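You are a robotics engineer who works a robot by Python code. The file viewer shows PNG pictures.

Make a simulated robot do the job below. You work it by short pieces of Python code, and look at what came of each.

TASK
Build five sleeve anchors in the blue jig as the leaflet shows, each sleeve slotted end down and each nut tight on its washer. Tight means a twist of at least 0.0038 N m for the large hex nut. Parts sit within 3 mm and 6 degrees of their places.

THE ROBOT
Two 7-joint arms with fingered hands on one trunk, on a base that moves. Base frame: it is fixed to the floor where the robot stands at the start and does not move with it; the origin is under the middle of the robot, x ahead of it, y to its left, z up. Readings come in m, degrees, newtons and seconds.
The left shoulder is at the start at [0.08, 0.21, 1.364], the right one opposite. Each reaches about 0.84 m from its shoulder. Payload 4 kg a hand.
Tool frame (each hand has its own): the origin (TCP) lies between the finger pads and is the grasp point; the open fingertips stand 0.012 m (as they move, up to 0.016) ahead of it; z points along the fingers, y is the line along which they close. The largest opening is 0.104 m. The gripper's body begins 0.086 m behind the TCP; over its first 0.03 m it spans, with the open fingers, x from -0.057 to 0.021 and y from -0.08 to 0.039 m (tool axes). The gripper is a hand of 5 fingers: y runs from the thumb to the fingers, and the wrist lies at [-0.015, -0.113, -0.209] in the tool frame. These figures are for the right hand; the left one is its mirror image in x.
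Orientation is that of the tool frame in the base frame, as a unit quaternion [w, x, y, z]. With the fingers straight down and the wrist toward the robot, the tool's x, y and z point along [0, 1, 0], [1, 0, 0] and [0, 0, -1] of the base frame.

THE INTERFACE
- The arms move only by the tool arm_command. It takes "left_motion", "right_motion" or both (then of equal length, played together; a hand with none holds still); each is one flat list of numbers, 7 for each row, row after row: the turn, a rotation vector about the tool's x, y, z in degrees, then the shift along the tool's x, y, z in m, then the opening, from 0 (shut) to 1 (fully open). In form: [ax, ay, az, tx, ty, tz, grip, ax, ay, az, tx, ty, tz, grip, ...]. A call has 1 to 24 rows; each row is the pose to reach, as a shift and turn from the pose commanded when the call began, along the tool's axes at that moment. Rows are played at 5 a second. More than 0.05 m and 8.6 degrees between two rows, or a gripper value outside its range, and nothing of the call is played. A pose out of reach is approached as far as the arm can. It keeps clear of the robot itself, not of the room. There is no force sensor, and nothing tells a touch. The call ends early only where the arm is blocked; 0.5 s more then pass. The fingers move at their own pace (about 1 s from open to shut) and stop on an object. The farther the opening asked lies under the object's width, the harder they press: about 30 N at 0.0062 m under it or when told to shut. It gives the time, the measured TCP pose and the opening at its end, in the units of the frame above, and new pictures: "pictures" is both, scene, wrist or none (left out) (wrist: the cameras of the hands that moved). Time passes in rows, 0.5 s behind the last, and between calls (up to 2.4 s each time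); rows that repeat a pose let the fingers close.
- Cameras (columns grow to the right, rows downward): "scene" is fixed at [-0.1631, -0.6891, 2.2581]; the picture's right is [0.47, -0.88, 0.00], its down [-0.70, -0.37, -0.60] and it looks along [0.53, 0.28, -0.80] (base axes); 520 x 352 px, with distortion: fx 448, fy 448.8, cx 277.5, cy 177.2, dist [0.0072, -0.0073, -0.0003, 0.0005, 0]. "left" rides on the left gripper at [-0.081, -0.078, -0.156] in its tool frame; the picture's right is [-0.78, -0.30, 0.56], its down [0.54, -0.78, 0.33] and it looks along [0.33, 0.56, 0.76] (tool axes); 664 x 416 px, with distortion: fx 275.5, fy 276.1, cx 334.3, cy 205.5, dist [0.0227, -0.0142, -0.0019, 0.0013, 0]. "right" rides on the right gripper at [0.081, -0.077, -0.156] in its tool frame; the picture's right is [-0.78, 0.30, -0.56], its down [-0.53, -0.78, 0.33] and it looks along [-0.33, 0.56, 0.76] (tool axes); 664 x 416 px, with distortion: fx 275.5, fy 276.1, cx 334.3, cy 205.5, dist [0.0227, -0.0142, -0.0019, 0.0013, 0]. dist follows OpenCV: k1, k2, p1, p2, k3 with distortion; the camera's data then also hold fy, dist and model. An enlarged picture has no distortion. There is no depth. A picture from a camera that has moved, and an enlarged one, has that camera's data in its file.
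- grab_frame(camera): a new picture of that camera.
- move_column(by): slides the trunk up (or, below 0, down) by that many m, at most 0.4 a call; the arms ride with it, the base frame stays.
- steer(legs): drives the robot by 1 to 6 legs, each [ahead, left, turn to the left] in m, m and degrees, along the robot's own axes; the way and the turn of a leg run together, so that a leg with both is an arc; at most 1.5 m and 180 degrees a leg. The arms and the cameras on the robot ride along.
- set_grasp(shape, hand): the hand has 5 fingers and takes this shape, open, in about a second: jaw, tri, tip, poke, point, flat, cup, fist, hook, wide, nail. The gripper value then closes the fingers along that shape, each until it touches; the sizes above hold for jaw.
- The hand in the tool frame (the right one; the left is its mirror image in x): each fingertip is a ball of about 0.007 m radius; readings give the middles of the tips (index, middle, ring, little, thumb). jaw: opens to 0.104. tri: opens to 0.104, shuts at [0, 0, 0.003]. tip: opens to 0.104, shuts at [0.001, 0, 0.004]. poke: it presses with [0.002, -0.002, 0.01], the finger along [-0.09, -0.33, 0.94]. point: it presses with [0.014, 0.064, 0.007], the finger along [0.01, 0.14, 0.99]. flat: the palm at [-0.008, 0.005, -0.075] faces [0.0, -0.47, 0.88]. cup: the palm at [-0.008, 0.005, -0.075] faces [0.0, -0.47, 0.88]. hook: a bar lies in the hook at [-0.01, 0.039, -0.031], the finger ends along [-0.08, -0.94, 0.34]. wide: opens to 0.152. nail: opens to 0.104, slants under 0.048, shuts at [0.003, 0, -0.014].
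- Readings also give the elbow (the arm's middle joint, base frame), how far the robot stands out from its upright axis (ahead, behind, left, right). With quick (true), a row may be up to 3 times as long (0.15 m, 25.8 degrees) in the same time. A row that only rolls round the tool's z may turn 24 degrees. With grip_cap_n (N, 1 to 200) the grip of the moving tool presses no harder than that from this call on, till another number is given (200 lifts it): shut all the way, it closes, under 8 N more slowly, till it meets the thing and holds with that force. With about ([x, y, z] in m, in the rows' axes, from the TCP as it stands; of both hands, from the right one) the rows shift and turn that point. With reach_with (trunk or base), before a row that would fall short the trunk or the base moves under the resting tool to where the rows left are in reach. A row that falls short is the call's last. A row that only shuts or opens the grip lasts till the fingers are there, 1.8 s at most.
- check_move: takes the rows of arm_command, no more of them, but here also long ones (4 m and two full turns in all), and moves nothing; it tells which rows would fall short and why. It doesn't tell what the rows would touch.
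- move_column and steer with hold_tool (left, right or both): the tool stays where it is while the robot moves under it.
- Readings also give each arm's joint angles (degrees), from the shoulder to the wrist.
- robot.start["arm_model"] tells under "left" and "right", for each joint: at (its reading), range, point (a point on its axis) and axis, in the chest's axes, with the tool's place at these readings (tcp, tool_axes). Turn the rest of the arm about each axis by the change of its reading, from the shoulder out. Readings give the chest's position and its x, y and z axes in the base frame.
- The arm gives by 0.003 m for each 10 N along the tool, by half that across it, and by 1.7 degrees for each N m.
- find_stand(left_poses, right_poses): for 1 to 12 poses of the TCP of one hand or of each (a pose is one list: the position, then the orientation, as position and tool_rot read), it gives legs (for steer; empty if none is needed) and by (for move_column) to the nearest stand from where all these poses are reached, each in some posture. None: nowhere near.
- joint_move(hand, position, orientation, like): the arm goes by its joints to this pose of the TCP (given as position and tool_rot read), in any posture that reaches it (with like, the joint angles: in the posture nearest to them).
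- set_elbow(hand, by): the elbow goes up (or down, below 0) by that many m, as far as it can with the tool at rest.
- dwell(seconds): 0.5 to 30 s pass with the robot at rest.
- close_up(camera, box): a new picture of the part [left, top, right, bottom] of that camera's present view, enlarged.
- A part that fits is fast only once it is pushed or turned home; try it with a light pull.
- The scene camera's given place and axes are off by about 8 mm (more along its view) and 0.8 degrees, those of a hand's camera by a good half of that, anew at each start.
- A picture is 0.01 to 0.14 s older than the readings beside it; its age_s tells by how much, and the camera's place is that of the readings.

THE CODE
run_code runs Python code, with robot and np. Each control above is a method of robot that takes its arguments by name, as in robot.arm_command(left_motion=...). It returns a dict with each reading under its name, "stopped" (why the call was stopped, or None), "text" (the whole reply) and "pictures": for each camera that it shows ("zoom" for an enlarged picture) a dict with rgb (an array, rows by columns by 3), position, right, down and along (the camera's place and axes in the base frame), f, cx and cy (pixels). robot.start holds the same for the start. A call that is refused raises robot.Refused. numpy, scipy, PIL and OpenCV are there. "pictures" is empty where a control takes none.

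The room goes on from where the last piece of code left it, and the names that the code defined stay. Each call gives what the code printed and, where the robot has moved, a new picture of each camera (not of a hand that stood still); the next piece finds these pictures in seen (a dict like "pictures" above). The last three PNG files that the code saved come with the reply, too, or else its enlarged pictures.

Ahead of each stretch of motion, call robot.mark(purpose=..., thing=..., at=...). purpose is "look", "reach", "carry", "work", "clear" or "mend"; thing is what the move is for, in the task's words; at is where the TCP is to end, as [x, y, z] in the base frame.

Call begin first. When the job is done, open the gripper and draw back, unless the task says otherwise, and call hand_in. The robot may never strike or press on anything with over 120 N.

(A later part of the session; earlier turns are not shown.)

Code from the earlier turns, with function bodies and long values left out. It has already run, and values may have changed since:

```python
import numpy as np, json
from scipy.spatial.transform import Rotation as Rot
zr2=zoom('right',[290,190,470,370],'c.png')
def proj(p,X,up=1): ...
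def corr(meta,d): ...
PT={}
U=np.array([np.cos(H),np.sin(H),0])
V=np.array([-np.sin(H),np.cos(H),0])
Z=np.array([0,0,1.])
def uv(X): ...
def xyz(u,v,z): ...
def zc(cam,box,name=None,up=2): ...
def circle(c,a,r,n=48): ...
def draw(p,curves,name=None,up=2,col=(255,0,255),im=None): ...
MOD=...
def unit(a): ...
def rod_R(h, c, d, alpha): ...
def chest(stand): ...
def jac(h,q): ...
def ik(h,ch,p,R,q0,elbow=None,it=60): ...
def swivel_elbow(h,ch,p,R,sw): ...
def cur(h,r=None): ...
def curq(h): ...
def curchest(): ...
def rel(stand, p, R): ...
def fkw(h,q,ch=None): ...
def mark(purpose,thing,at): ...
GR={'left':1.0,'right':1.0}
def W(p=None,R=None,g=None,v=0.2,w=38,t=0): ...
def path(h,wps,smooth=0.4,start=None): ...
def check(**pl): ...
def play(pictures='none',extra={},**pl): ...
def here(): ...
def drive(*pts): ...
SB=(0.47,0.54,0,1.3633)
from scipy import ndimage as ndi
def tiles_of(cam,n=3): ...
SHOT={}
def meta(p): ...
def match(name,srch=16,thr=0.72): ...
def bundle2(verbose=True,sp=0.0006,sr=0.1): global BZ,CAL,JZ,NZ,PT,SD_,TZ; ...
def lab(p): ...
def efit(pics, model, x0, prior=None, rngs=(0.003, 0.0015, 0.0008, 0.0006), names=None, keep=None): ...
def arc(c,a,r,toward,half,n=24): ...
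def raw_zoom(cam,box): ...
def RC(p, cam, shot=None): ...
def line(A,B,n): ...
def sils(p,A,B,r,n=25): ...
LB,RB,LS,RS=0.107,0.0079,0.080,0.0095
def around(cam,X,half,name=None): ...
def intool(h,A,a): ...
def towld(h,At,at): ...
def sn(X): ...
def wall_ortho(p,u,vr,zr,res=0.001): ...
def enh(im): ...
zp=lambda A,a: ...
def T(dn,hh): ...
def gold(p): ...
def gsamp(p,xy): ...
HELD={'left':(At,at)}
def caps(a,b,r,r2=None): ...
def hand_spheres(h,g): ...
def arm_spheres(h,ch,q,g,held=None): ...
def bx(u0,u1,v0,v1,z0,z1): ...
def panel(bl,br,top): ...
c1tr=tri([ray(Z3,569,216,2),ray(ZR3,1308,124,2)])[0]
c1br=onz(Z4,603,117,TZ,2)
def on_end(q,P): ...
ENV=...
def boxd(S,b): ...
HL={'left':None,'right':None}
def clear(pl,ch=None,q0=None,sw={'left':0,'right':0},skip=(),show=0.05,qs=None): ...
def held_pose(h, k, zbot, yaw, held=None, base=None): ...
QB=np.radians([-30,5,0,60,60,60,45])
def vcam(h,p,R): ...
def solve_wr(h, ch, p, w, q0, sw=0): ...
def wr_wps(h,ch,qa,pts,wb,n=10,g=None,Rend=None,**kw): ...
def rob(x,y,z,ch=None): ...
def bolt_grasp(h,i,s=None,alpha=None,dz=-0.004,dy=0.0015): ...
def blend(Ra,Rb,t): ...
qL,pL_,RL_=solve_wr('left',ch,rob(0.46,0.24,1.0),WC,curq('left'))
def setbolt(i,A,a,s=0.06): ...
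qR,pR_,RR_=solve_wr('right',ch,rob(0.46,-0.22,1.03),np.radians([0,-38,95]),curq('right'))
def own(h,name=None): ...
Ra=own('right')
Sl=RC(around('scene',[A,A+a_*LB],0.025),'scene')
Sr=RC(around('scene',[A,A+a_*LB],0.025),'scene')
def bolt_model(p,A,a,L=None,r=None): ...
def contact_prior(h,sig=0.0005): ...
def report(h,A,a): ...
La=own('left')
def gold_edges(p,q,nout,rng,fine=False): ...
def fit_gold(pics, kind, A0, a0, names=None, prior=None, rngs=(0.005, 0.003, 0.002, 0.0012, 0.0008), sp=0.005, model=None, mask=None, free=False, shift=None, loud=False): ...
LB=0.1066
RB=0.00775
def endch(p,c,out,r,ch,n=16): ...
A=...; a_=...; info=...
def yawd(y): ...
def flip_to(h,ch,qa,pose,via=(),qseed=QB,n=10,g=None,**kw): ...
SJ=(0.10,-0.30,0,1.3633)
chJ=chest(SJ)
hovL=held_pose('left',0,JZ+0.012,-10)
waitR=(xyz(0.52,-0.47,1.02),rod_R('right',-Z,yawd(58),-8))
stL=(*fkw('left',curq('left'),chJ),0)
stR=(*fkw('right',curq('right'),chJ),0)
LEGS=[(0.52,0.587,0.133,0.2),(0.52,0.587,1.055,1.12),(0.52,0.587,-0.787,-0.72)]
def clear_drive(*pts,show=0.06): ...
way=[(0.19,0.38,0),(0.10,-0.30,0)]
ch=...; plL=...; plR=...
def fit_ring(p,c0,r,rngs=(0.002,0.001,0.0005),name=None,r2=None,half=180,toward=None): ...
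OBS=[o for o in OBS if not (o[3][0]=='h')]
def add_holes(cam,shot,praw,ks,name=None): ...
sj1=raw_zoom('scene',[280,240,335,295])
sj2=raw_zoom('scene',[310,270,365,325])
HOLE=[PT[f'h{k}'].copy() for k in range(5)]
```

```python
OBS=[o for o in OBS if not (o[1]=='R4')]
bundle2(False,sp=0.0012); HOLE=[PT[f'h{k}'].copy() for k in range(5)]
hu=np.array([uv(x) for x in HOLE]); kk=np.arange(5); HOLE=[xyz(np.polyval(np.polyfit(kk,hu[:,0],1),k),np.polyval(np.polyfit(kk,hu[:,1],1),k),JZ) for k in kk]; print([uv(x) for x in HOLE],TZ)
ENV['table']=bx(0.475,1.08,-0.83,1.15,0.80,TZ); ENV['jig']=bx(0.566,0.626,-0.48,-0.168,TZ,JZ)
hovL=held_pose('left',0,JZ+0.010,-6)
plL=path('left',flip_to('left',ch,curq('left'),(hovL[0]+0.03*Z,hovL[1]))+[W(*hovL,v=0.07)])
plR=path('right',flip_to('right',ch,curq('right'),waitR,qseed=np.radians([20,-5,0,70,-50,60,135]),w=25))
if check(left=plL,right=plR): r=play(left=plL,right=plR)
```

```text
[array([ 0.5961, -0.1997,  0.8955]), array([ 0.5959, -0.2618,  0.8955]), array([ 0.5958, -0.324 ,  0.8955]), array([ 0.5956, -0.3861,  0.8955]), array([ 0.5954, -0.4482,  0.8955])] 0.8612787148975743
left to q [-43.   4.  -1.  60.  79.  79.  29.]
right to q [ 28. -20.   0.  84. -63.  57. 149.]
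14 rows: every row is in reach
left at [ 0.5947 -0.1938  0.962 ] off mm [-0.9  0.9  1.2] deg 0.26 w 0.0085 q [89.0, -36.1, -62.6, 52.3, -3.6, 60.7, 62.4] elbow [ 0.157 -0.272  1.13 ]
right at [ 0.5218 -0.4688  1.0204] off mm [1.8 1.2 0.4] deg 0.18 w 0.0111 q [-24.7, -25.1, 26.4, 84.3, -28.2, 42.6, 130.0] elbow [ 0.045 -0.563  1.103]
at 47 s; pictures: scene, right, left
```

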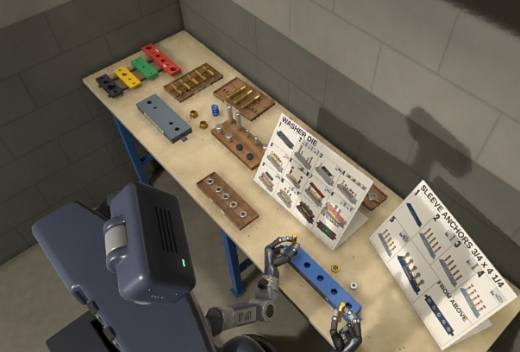

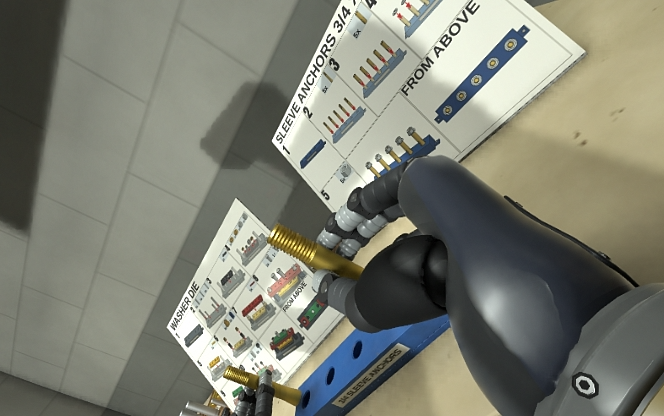

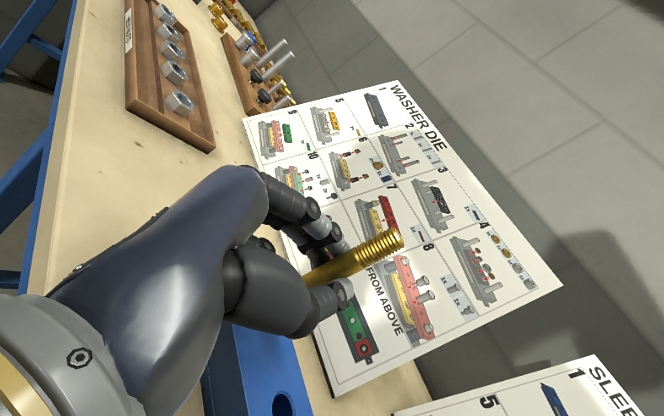

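```python
def shiftcam(p,d):
    m=corr(meta(p),d); m={k:v for k,v in m.items() if not k.startswith('_')}; m['rgb']=p['rgb']; return m
def jig_curves(p,ks):
    out=[]
    for k in ks:
        tw=HOLE[k]-p['position']; out+=[arc(HOLE[k]-0.0015*Z,Z,0.0101,tw,65,20),arc(HOLE[k],Z,0.0116,tw,70,14)]
        if abs(unit(tw)[2])<0.72: out.append(arc(HOLE[k],Z,0.0116,-tw,50,16))
        else: out.append(arc(HOLE[k]-0.0015*Z,Z,0.0101,-tw,60,16))
    return out
def lock_jig(p,ks,name=None,extra=[]):
    # sideways shift of a hand picture so that the jig's holes fall on their places
    best=None; L=lab(p); G=np.sqrt(sum(ndi.sobel(L[...,c],0)**2+ndi.sobel(L[...,c],1)**2 for c in range(3))); G=ndi.gaussian_filter(np.sqrt(G),0.8)
    X=np.vstack(jig_curves(p,ks)+extra); h_,w_=G.shape
    for a in np.arange(-0.005,0.0051,0.0003):
        for b in np.arange(-0.005,0.0051,0.0003):
            q=proj(p,X-a*p['right']-b*p['down']); s=ndi.map_coordinates(G,[q[:,1],q[:,0]],order=1,mode='constant').mean()
            if best is None or s>best[0]: best=(s,a,b)
    mod=lambda x,p_,k:[c-x[0]*p['right']-x[1]*p['down'] for c in jig_curves(p,ks)+extra]
    x,info,sd=efit([p],mod,best[1:],rngs=(0.0006,0.0004),names=[name]); print('lock mm',(x*1000).round(2),info)
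    return shiftcam(p,np.r_[x,0,0,0,0])
A,a_=towld('left',*HELD['left'])
Rj=RC(raw_zoom('right',[215,335,375,416]),'right'); Rj=lock_jig(Rj,[1,2,3],'c.png')
Sj=RC(around('scene',[A,A+a_*LB],0.025),'scene'); La=own('left')
A,a_,info=fit_gold([Rj,Sj,La],'bolt',A,a_,names=['a.png','b.png'],shift=[0,0,0.001]); print(info,'bottom - hole',(uv(A-HOLE[0])*1000).round(2),'tilt deg',np.degrees(uv(a_)[:2]).round(2)); _=report('left',A,a_)
```

```text
lock mm [-2.75  0.9 ] ['99/150']
['67/78', '26/45', '49/60 sh[1.  0.6]'] bottom - hole [-0.12  4.08 10.57] tilt deg [-1.37 -2.24]
left end [55.8 -3.3 -3.7] dir [-0.997 -0.013  0.074] at x=0 [ 0.  -4.   0.4] tip dist [11.4, 11.5, 13.0]
at 47 s; pictures: c.png, a.png, b.png
```

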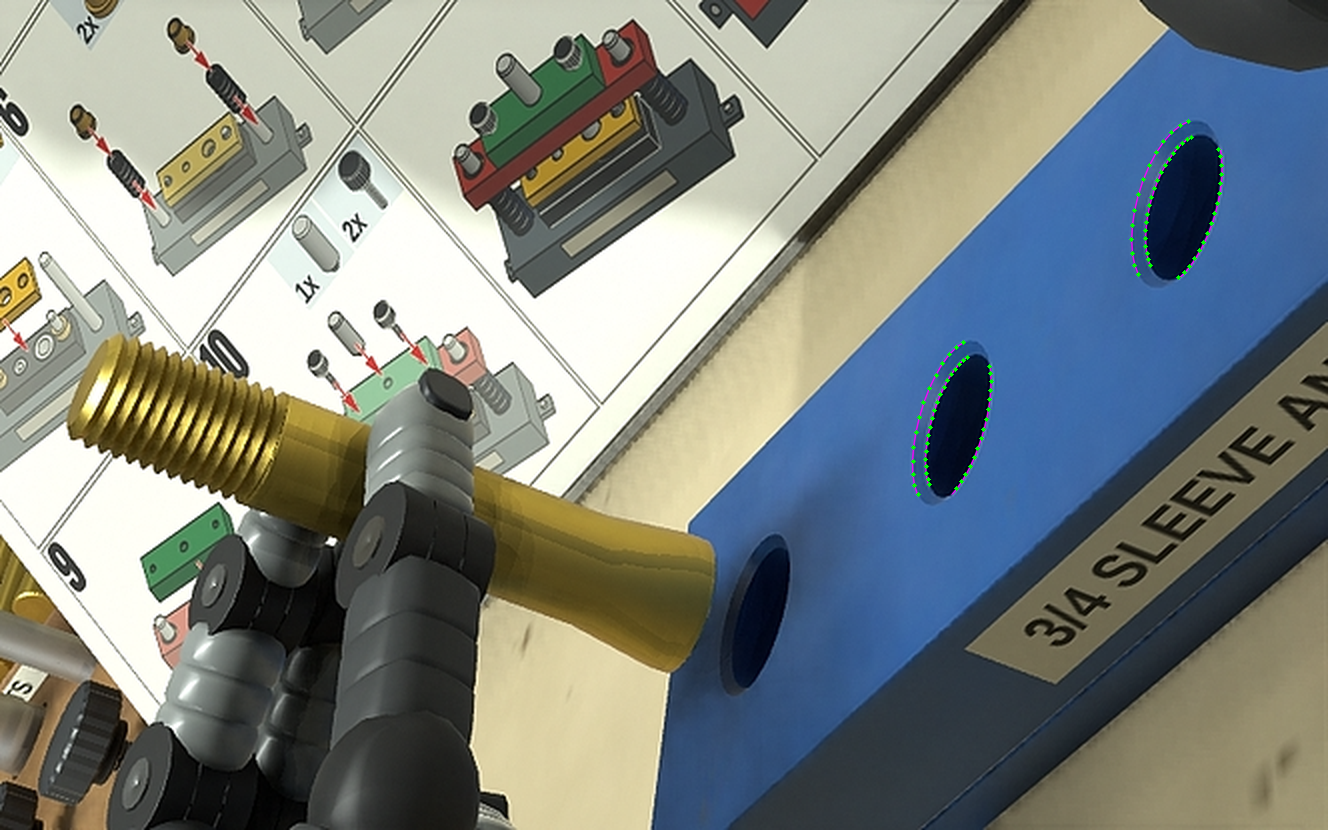

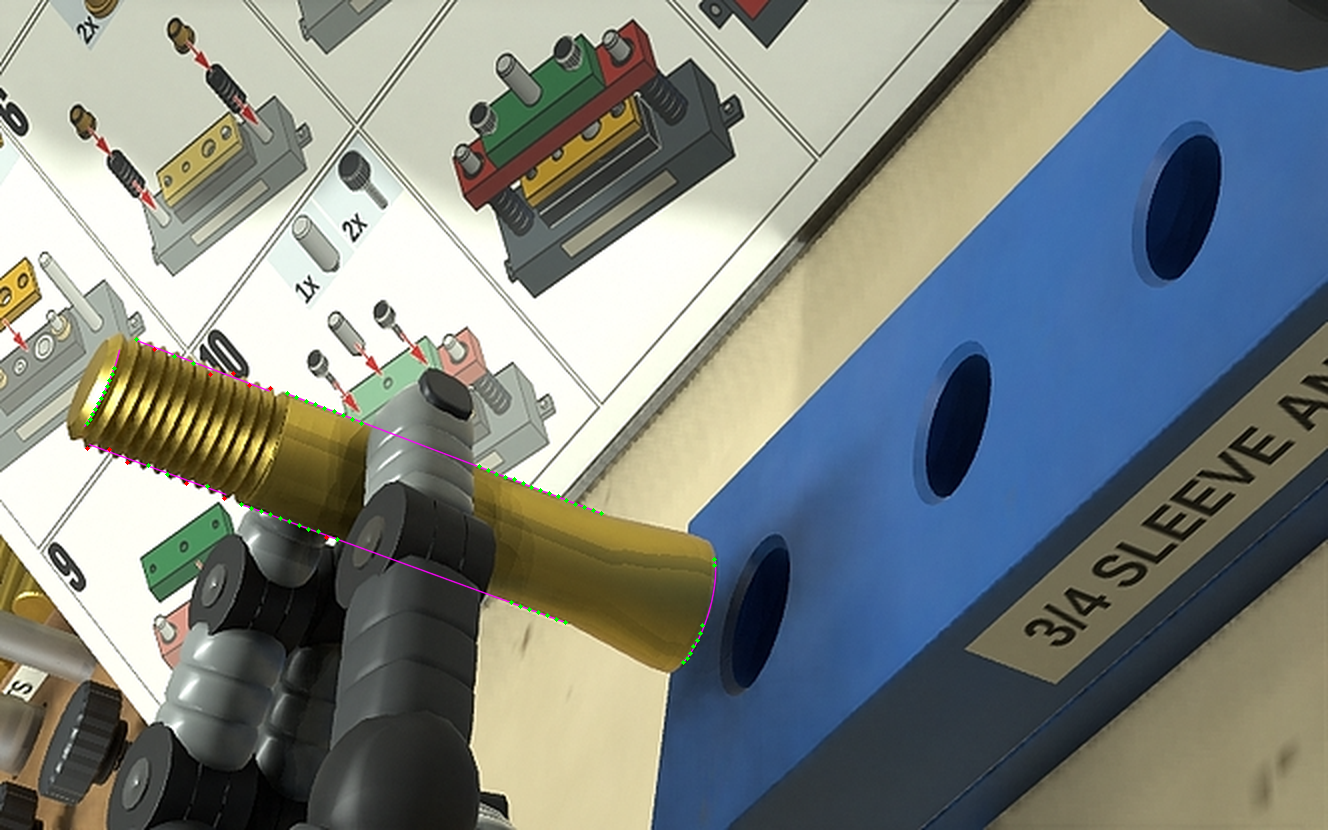

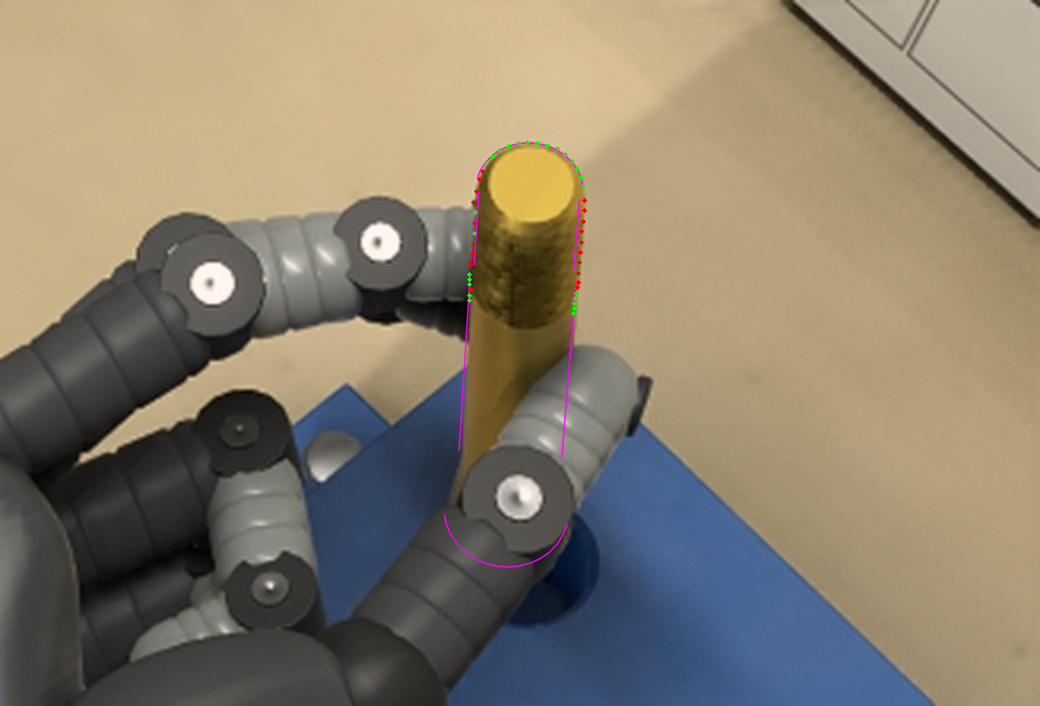

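```python
def bolt_model(p,A,a,L=None,r=None):
    L=L or LB; r=r or RB; ct=abs(unit(p['position']-A-L*a)@a); rt=r+np.interp(ct,[0.15,0.6],[-0.0004,0.00012])
    return sils(p,A+0.020*a,A+0.076*a,r,40)+sils(p,A+0.080*a,A+0.103*a,rt,12)+[endch(p,A,-a,0.0095,0.0006),endch(p,A+L*a,a,r+0.0001,0.0013)]
A,a_,info=fit_gold([La,Rj,Sj],'bolt',A,a_,names=['a.png'],shift=[0.001,0,0]); print(info,'bottom - hole',(uv(A-HOLE[0])*1000).round(2),'tilt deg',np.degrees(uv(a_)[:2]).round(2)); _=report('left',A,a_)
_=draw(La,bolt_model(La,*towld('left',*HELD['left'])),'b.png')
```

```text
['51/67 sh[0.9 0.5]', '69/88', '50/52'] bottom - hole [-0.34  3.77 10.64] tilt deg [-1.29 -2.21]
left end [55.7 -3.6 -3.9] dir [-0.997 -0.012  0.075] at x=0 [ 0.  -4.3  0.3] tip dist [11.7, 11.8, 12.7]
at 47 s; pictures: a.png, b.png
```

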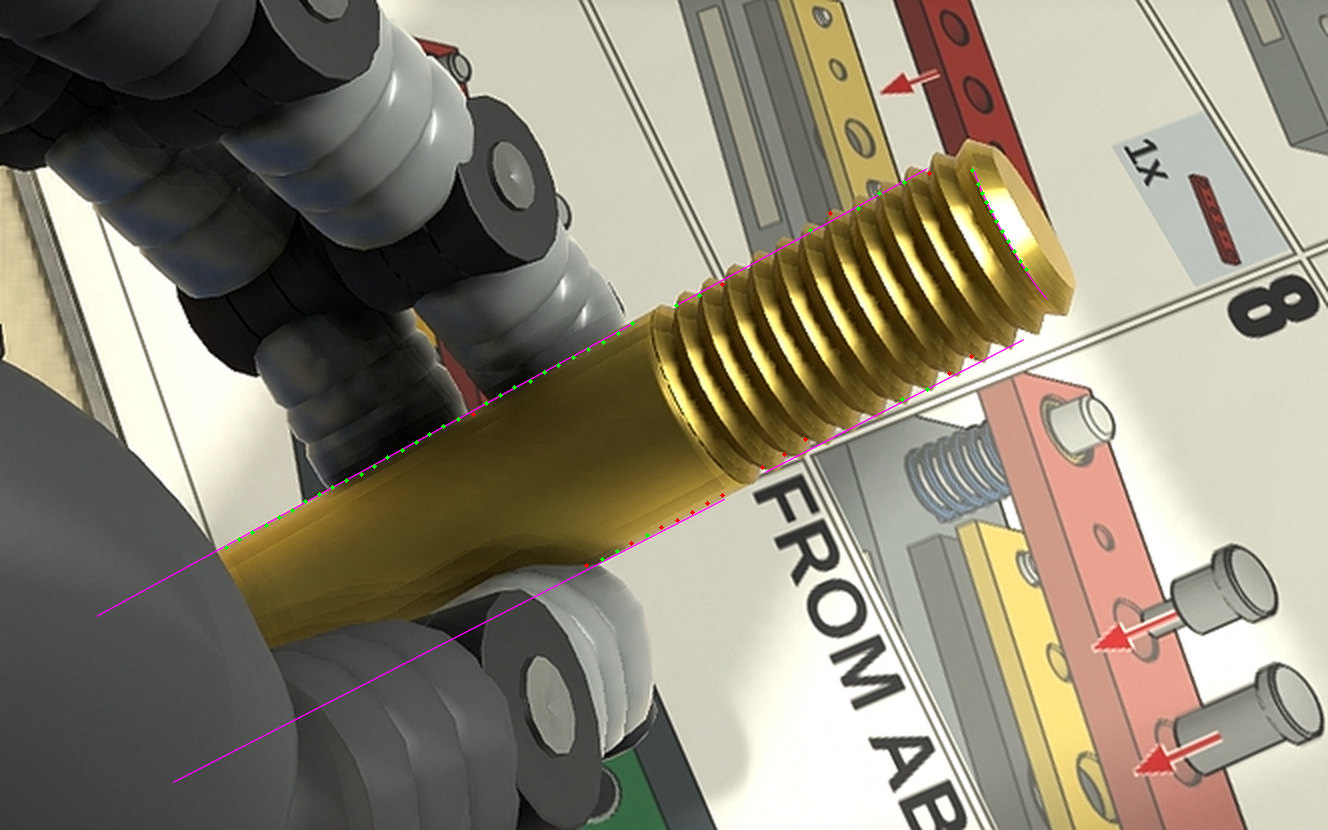

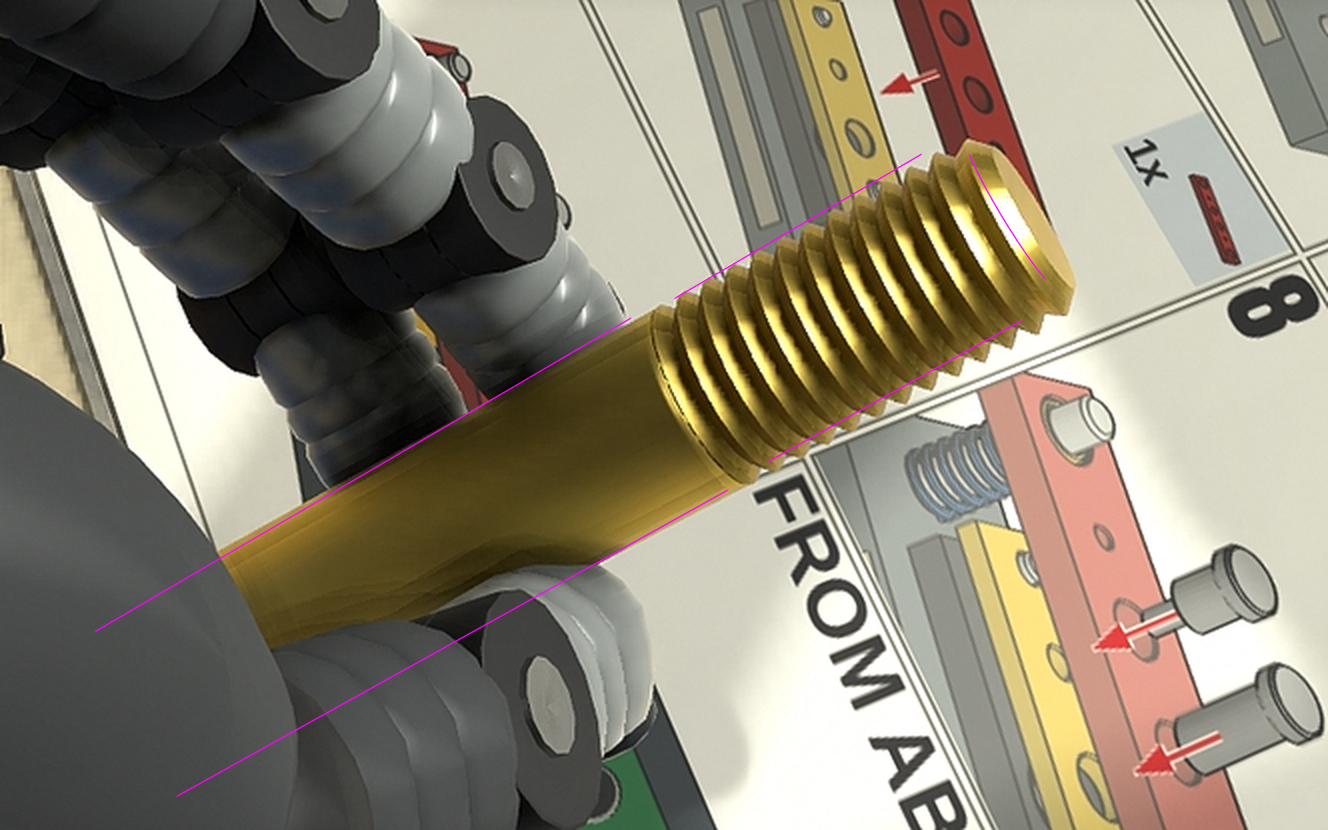

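```python
def align(h,A,a,target,axis=Z):
    # tool pose (in reading terms) that takes the part's end A with direction a to target with direction axis
    p,R=cur(h); ax=np.cross(a,axis); D=Rot.from_rotvec(ax/max(np.linalg.norm(ax),1e-9)*np.arctan2(np.linalg.norm(ax),a@axis)).as_matrix()
    return target+D@(p-A),D@R
HELD['left']=intool('left',A,a_)
T1=align('left',A,a_,HOLE[0]+0.003*Z)
r=play(left=path('left',[W(*T1,v=0.03,t=0.5)]))
def look_bolt(h,k,other=None,ks=None,names=('a.png','b.png','c.png'),kind='bolt',guess=None):
    A,a_=guess or towld(h,*HELD[h]); L=LB if kind=='bolt' else LS
    pics=[RC(around('scene',[A,A+a_*L],0.022),'scene'),own(h)]; sh=[0,0.0012]
    if other:
        po=RC(around(other,[A,A+a_*L]+[HOLE[j] for j in ks],0.018),other); pics.append(lock_jig(po,ks)); sh.append(0)
    A,a_,info=fit_gold(pics,kind,A,a_,names=names,shift=sh,prior=contact_prior(h,0.0015))
    print(info,'bottom - hole',(uv(A-HOLE[k])*1000).round(2),'tilt deg',np.degrees(uv(a_)[:2]).round(2)); HELD[h]=report(h,A,a_); return A,a_
A,a_=look_bolt('left',0,'right',[1,2])
```

```text
left at [ 0.597  -0.1955  0.955 ] off mm [ 0.7 -0.   0.7] deg 0.2 w 0.0085 q [89.7, -36.4, -62.7, 51.7, -3.0, 59.1, 63.0] elbow [ 0.157 -0.274  1.129]
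lock mm [-2.74  1.03] ['95/100']
['48/49', '56/69 sh[1.1 0.1]', '58/75'] bottom - hole [-0.8  -1.19  2.58] tilt deg [0.62 0.79]
left end [56.8 -4.9 -5.4] dir [-0.996  0.003  0.086] at x=0 [ 0.  -4.7 -0.5] tip dist [12.2, 12.8, 12.4]
at 49 s; pictures: scene, left, a.png, b.png, c.png
```

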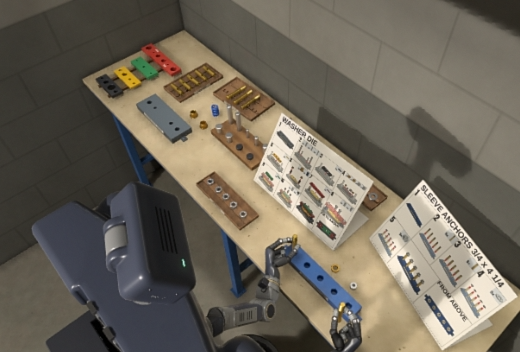

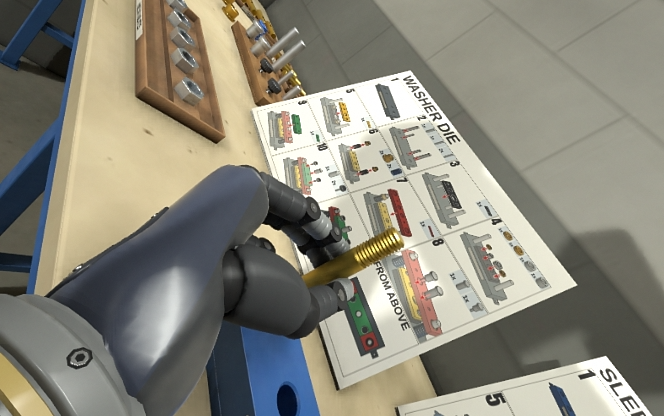

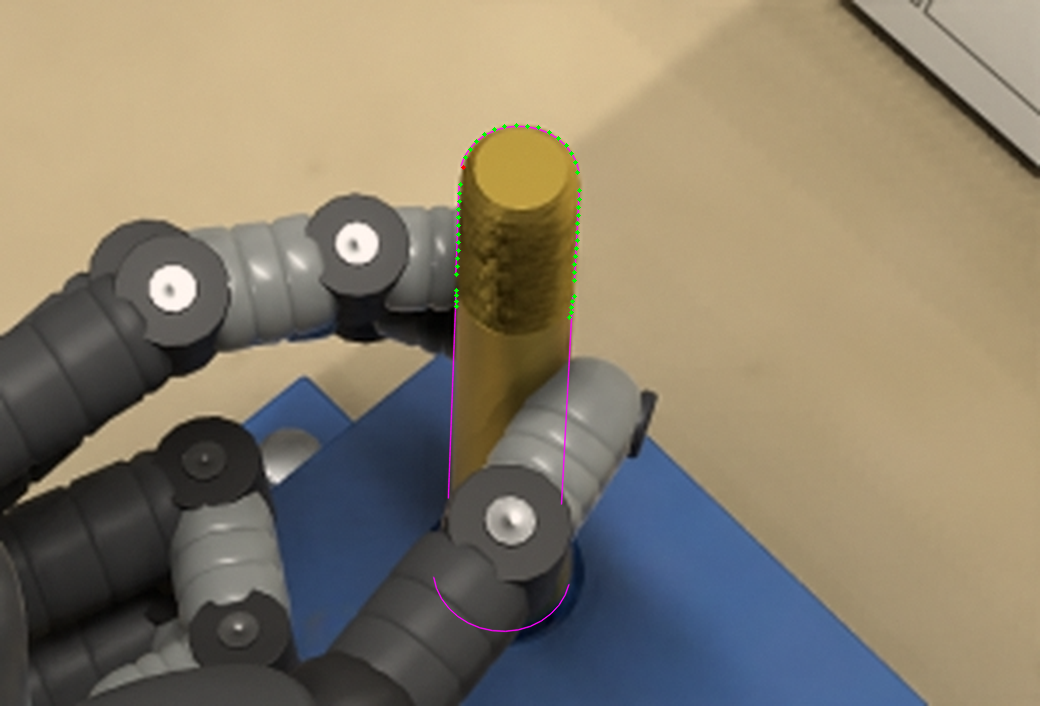

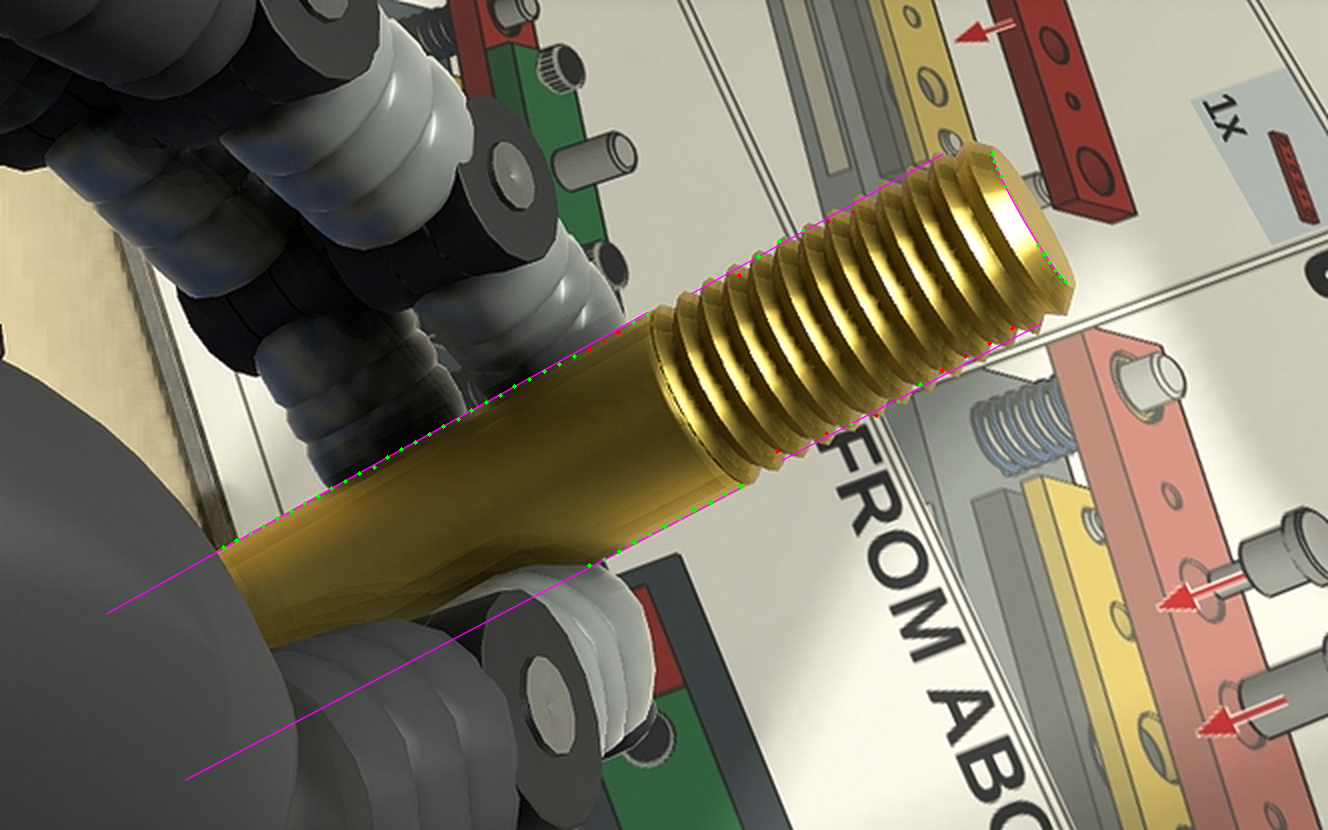

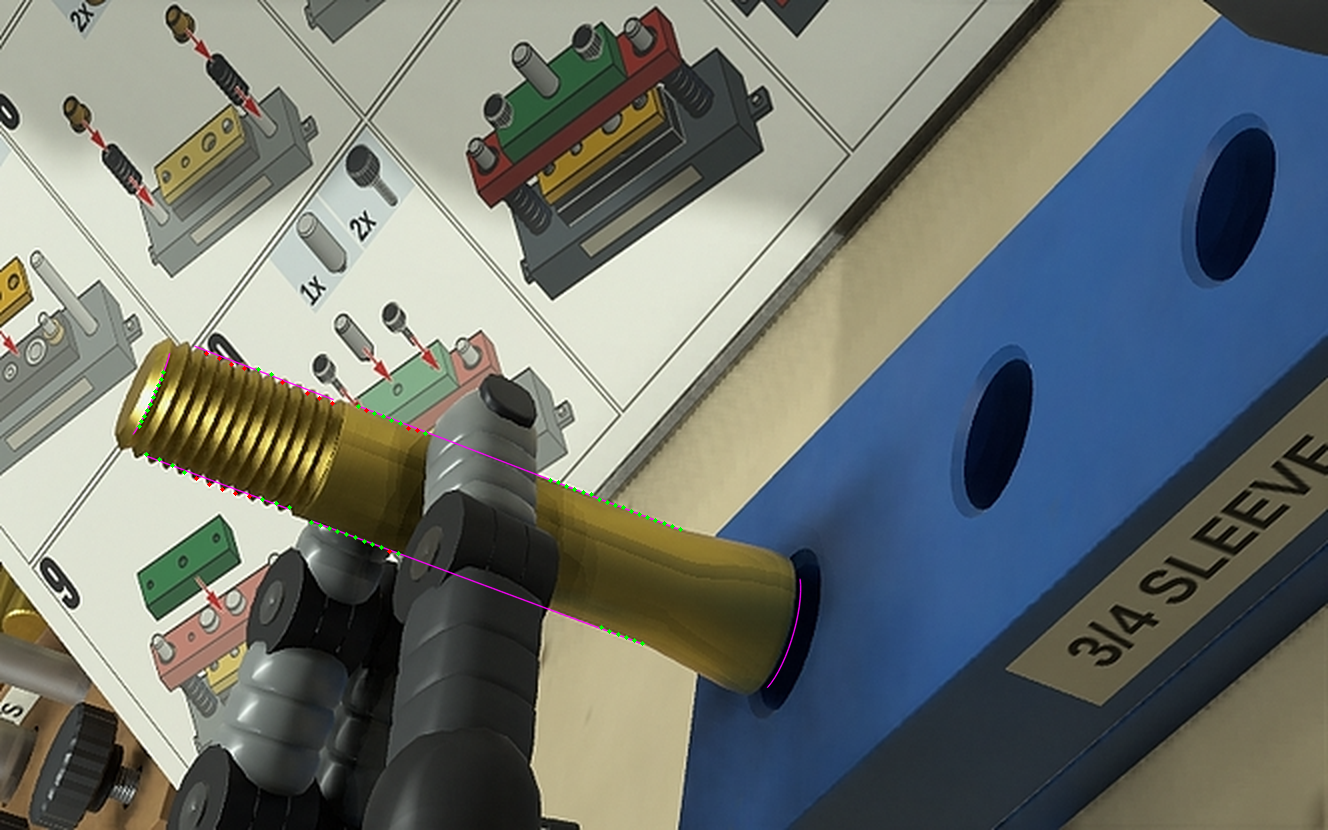

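```python
p,R=cur('left'); d=xyz(0.0003,0.0005,0)
r=play(left=path('left',[W(p+d-0.002*Z,v=0.02),W(p+d-0.018*Z,v=0.02)]))
print(r['left_fingertips'])
A,a_=towld('left',*HELD['left'])
po=lock_jig(RC(around('right',[A,A+a_*LB,HOLE[1],HOLE[2]],0.025),'right'),[1,2]); draw(po,bolt_model(po,A,a_),'a.png')
La=own('left'); _=draw(La,bolt_model(La,A,a_),'b.png')
```

```text
left at [ 0.5967 -0.1945  0.9359] off mm [-0.5  0.5 -1.1] deg 0.0 w 0.0085 q [93.5, -34.4, -65.2, 45.6, -3.3, 62.5, 63.9] elbow [ 0.169 -0.265  1.122]
[[-0.0094, 0.007, 0.0036], [0.0082, 0.0082, 0.0038], [0.0247, -0.0041, -0.0653], [0.037, -0.0065, -0.0702], [-0.0009, -0.0168, 0.0026]]
lock mm [-2.74  0.95] ['94/100']
at 50 s; pictures: scene, left, a.png, b.png
```

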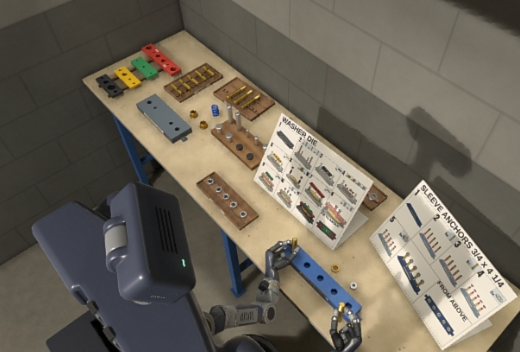

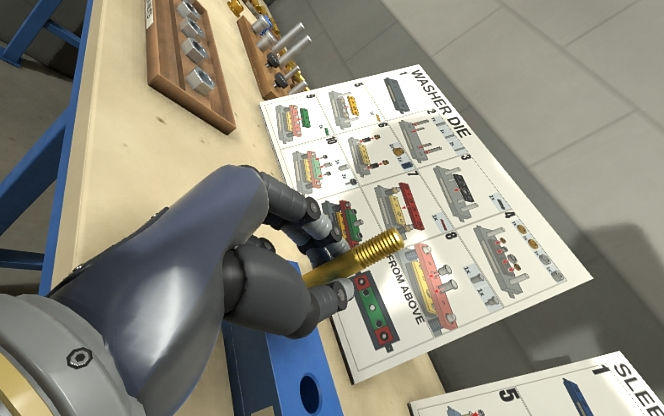

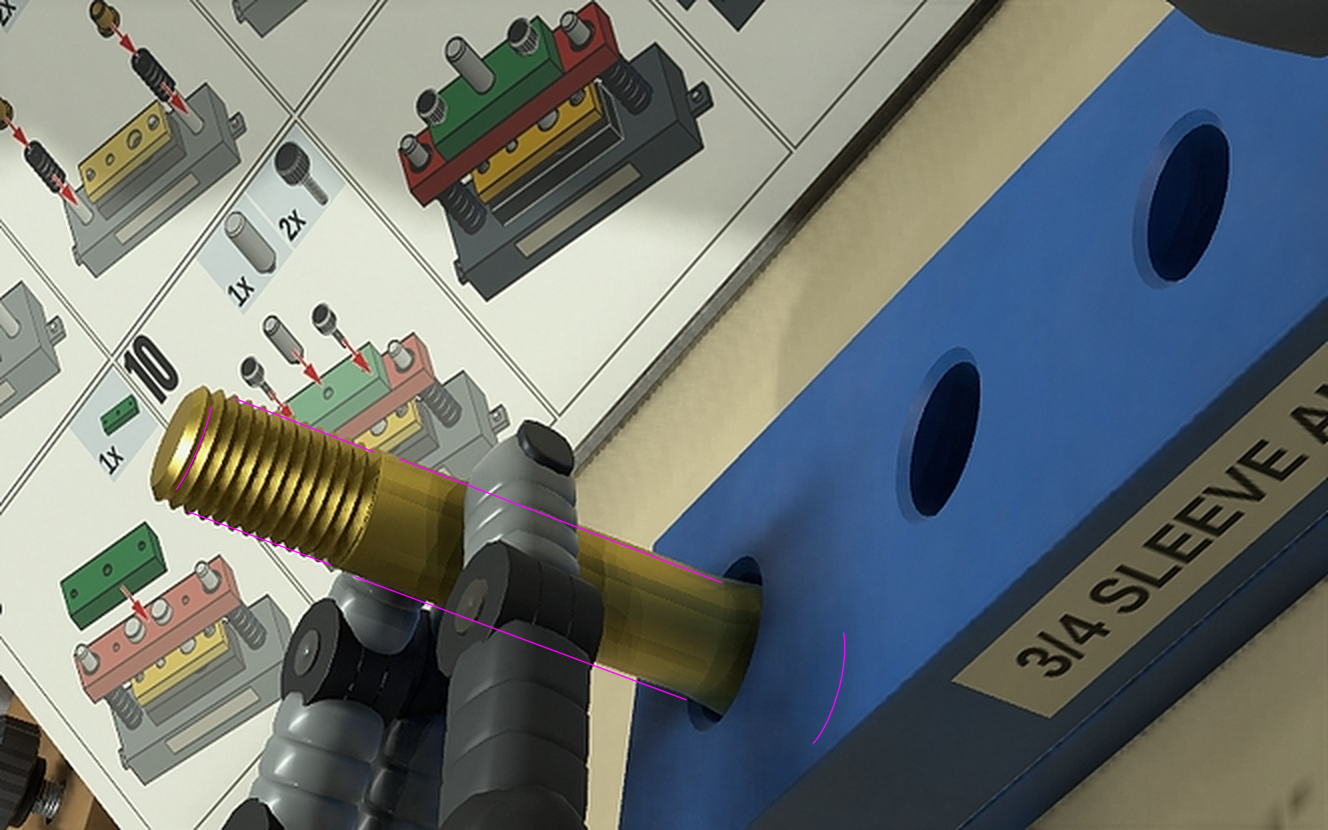

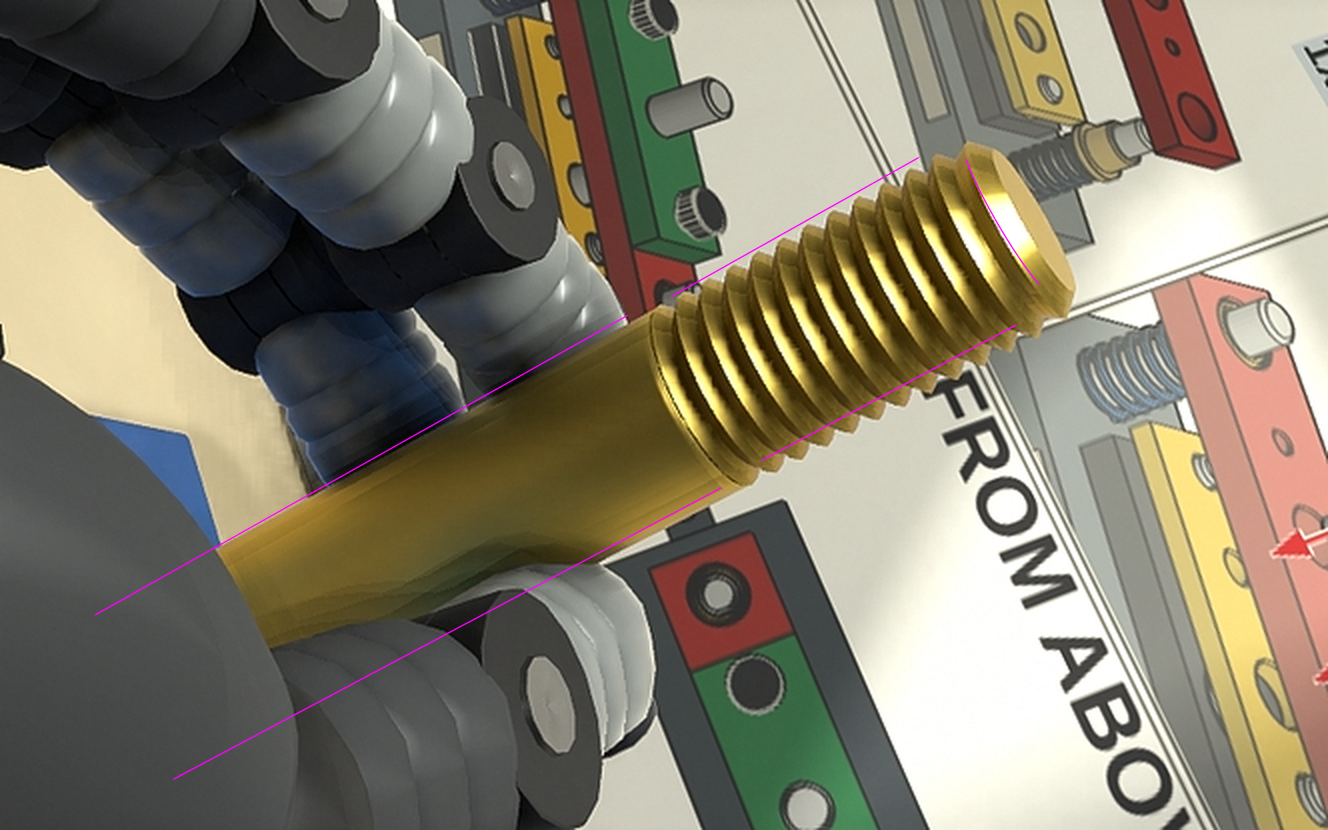

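```python
def simq(h,ch,q0,pl,Wt=np.ones(7),sub=4,kn=0,qrest=None,start=None):
    pc,Rc=ch; q=np.array(q0,float); lo,hi=MOD[h]['rng'].T; out=[]; p0,R0=start or fkw(h,q,ch); Wi=1/np.array(Wt,float)
    for p1,R1,g in pl:
        for t in np.linspace(0,1,sub+1)[1:]:
            pt=Rc.T@(p0+t*(p1-p0)-pc); Rt=Rc.T@blend(R0,R1,t)
            for it in range(3):
                pp,RR,P,J=jac(h,q); e=np.r_[pt-pp,Rot.from_matrix(Rt@RR.T).as_rotvec()*0.3]; J=J*np.r_[1,1,1,.3,.3,.3][:,None]
                w=Wi.copy()
                for _ in range(2):
                    Jp=(w[:,None]*J.T)@np.linalg.inv(J@(w[:,None]*J.T)+2e-5*np.eye(6)); dq=Jp@e
                    if kn and it==0: dq+=(np.eye(7)-Jp@J)@(kn/sub*(qrest-q))
                    bad=(q+dq>hi-0.02)|(q+dq<lo+0.02)
                    if not bad.any(): break
                    w[bad]=1e-6
                q=np.clip(q+dq,lo+0.02,hi-0.02)
        p0,R0=p1,R1; out.append(q)
    return np.array(out)
qL0=np.radians([-20.5,-22.1,23.6,112.2,2.2,-37.2,102.1]); qR0=np.radians([-5.4,-21.3,8.2,116.6,-3.7,-37.9,102.6])
print('seen L [89.0, -36.1, -62.6, 52.3, -3.6, 60.7, 62.4]  R [-24.7, -25.1, 26.4, 84.3, -28.2, 42.6, 130.0]')
for Wt in (np.ones(7),[2,2,2,1,1,1,1],[4,4,4,4,1,1,1],[1,1,1,1,2,2,2]):
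    print(Wt,np.degrees(simq('left',ch,qL0,plL,Wt)[-1]).round(0),np.degrees(simq('right',ch,qR0,plR,Wt)[-1]).round(0))
print(np.degrees(simq('left',ch,qL0,plL)).round(0))
```

```text
seen L [89.0, -36.1, -62.6, 52.3, -3.6, 60.7, 62.4]  R [-24.7, -25.1, 26.4, 84.3, -28.2, 42.6, 130.0]
[1. 1. 1. 1. 1. 1. 1.] [ 91. -37. -62.  51.  -6.  61.  63.] [-26. -25.  28.  84. -28.  43. 130.]
[2, 2, 2, 1, 1, 1, 1] [ 88. -34. -67.  51.   3.  61.  59.] [-12. -22.  22.  84. -40.  46. 137.]
[4, 4, 4, 4, 1, 1, 1] [ 85. -28. -76.  51.  18.  62.  53.] [ -0. -21.  16.  84. -48.  49. 142.]
[1, 1, 1, 1, 2, 2, 2] [ 93. -39. -59.  51. -12.  62.  66.] [-36. -28.  31.  84. -16.  41. 123.]
[[-20. -22.  23. 111.   2. -36. 104.]
 [-17. -23.  19. 110.  -0. -30. 109.]
 [-13. -24.  14. 107.  -3. -21. 115.]
 [ -6. -24.   7. 102. -10. -10. 119.]
 [ 10. -23.  -6.  96. -16.   3. 118.]
 [ 29. -23. -21.  89. -15.  15. 109.]
 [ 46. -25. -35.  83. -11.  26.  97.]
 [ 60. -28. -46.  76.  -8.  36.  85.]
 [ 72. -32. -54.  70.  -6.  44.  76.]
 [ 80. -37. -58.  65.  -6.  51.  68.]
 [ 86. -39. -59.  60.  -6.  56.  63.]
 [ 89. -39. -61.  55.  -6.  59.  63.]
 [ 90. -38. -62.  52.  -6.  61.  63.]
 [ 91. -37. -62.  51.  -6.  61.  63.]]
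at 50 s; pictures: none, as the robot has not moved
```

```python
def plan(show=0.04,skip=(),every=0,ch=None,q0=None,**pl):
    ch_=ch or curchest(); qs={}
    for h,v in pl.items():
        qa=(q0 or {}).get(h,curq(h)); qs[h]=simq(h,ch_,qa,v); p,R=fkw(h,qs[h][-1],ch_)
        lo,hi=MOD[h]['rng'].T; mg=np.degrees(np.minimum(qs[h]-lo,hi-qs[h])); j=np.unravel_index(mg.argmin(),mg.shape)
        print(h,len(v),'rows; end q',np.degrees(qs[h][-1]).round(0),'miss',round(np.linalg.norm(p-v[-1][0])*1000,1),'limit margin',mg.min().round(0),f'(j{j[1]+1} row {j[0]})','max step',np.degrees(np.abs(np.diff(np.vstack([qa,qs[h]]),axis=0)).max()).round(0))
        if every: print(np.degrees(qs[h][::every]).round(0))
    clear(pl,ch=ch,q0=q0,skip=skip,show=show,qs=qs); return qs
def post(k,top=None,r=0.0095): c=uv(HOLE[k]); return bx(c[0]-r,c[0]+r,c[1]-r,c[1]+r,JZ,top or JZ+0.083)
CARRY={}
pc,Rc=chest((0.4682,0.5361,0,1.364))
CARRY['left']=(np.array([0.46,0.24,1.0]),Rc.T@RL_); CARRY['right']=(np.array([0.46,-0.22,1.03]),Rc.T@RR_)
def carry(h,ch=None): ch=ch or curchest(); return rob(*CARRY[h][0],ch),ch[1]@CARRY[h][1]
def let_go(h,g=0.36,back=0.045,up=0.012):
    p,R=cur(h); zb=unit(R[:,2]*[1,1,0])
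    return [W(p+0.002*Z,g=g,t=0.6),W(t=0.1),W(p-back*zb+up*Z,v=0.09)]
HL['left']=None; ENV['b0']=post(0)
cl=carry('left'); p,R=cur('left')
plL=path('left',let_go('left')+[W((p+cl[0])/2-0.04*U+0.02*Z,blend(R,cl[1],0.45)),W(*cl,0.22)])
hovR=held_pose('right',4,JZ+0.008,20)
plR=path('right',[W(t=0.8),W(hovR[0]+0.03*Z,hovR[1]),W(*hovR,v=0.07)])
qs=plan(left=plL,right=plR,every=2); check(left=plL,right=plR)
```

```text
left 15 rows; end q [ 37. -20. -17. 111.  14. -40.  70.] miss 0.0 limit margin 13.0 (j1 row 0) max step 16.0
[[ 94. -34. -66.  45.  -3.  62.  64.]
 [ 94. -35. -65.  46.  -3.  62.  64.]
 [ 91. -35. -64.  47.  -3.  62.  64.]
 [ 81. -36. -56.  55.  -1.  59.  65.]
 [ 65. -41. -43.  79.  -2.  37.  67.]
 [ 52. -39. -33. 100.  -2.   5.  72.]
 [ 39. -27. -22. 110.   7. -25.  73.]
 [ 37. -20. -17. 111.  14. -40.  70.]]
right 14 rows; end q [ 40. -12. -49.  64.  34.  48.  59.] miss 0.0 limit margin 41.0 (j2 row 0) max step 16.0
[[-25. -25.  27.  84. -28.  42. 130.]
 [-25. -25.  27.  84. -28.  42. 130.]
 [-24. -24.  25.  84. -27.  41. 129.]
 [ -8. -22.   9.  84. -15.  35. 111.]
 [ 18. -19. -19.  80.   9.  34.  81.]
 [ 37. -15. -43.  72.  30.  43.  59.]
 [ 39. -12. -49.  65.  34.  48.  59.]]
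clearance: [('left hand b0', -7, 0), ('left hand jig', -1, 2), ('right held jig', 8, 13), ('left hand table', 9, 0), ('right hand jig', 14, 13), ('right hand table', 34, 13)]
15 rows: left hand would fall short: row 14, 15 (row 14: joint 1, 7 at its end (1 is at the shoulder); short by 0.014 m and 5.0 degrees; another posture of the arm reaches the last pose; with reach_with the robot looks for a place from which the rows are in reach)
at 50 s; pictures: scene
```

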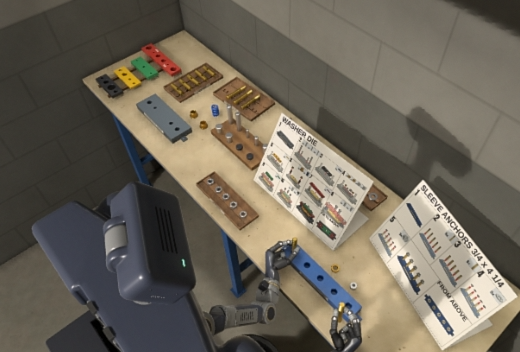

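```python
def carryB(h,ch=None,al=-48,y=0.24,x=0.46,z=1.01,yaw=8):
    ch=ch or curchest(); s=1 if h=='left' else -1; f=ch[1]@np.array([np.cos(np.radians(yaw)),s*np.sin(np.radians(yaw)),0]); f[2]=0
    return rob(x,s*y,z,ch),rod_R(h,-unit(f),-Z,al)
for yaw,y in ((8,0.24),(20,0.24),(20,0.18)):
    cl=carryB('left',yaw=yaw,y=y); p,R=cur('left')
    plL=path('left',let_go('left')+[W((p+cl[0])/2-0.04*U+0.02*Z,blend(R,cl[1],0.45)),W(*cl,0.22)])
    qs=plan(left=plL,skip=('b0','jig','table')); check(left=plL)
    chB=chest(SB); g1=bolt_grasp('left',1)
    pl2=path('left',[W(g1[0]+0.03*Z,g1[1]),W(*g1)],start=(*fkw('left',qs['left'][-1],chB),0.2)); q2=simq('left',chB,qs['left'][-1],pl2); print(np.degrees(q2[[len(q2)//2,-1]]).round(0))
    back=[(*rel(SB,a,b),g) for a,b,g in pl2]; check(left=plL+back)
```

```text
left 15 rows; end q [ 96. -65. -56. 103.  67.  19. -51.] miss 0.0 limit margin 1.0 (j2 row 14) max step 46.0
clearance: []
15 rows: every row is in reach
[[104. -65. -72.  73.  63.  56. -58.]
 [-56.  50.  63.  36.  98.  85. -53.]]
24 rows: every row is in reach
left 15 rows; end q [ 98. -65. -62.  95.  55.  36. -34.] miss 0.0 limit margin 1.0 (j2 row 14) max step 29.0
clearance: []
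15 rows: every row is in reach
[[105. -62. -78.  69.  67.  63. -55.]
 [-54.  48.  54.  36. 105.  87. -52.]]
24 rows: left hand would fall short: row 21, 22, 23, 24 (row 21: joint 1 at its end (1 is at the shoulder); short by 0.018 m and 3.0 degrees; another posture of the arm reaches the last pose; with reach_with the robot looks for a place from which the rows are in reach)
left 15 rows; end q [ 93. -65. -66.  89.  51.  47. -27.] miss 0.0 limit margin 1.0 (j2 row 12) max step 24.0
clearance: []
15 rows: every row is in reach
[[105. -61. -80.  65.  67.  67. -52.]
 [-57.  53.  75.  36.  87.  82. -53.]]
24 rows: left hand would fall short: row 21, 22, 23, 24 (row 21: joint 1 at its end (1 is at the shoulder); short by 0.016 m and 4.0 degrees; another posture of the arm reaches the last pose; with reach_with the robot looks for a place from which the rows are in reach)
at 50 s; pictures: scene
```

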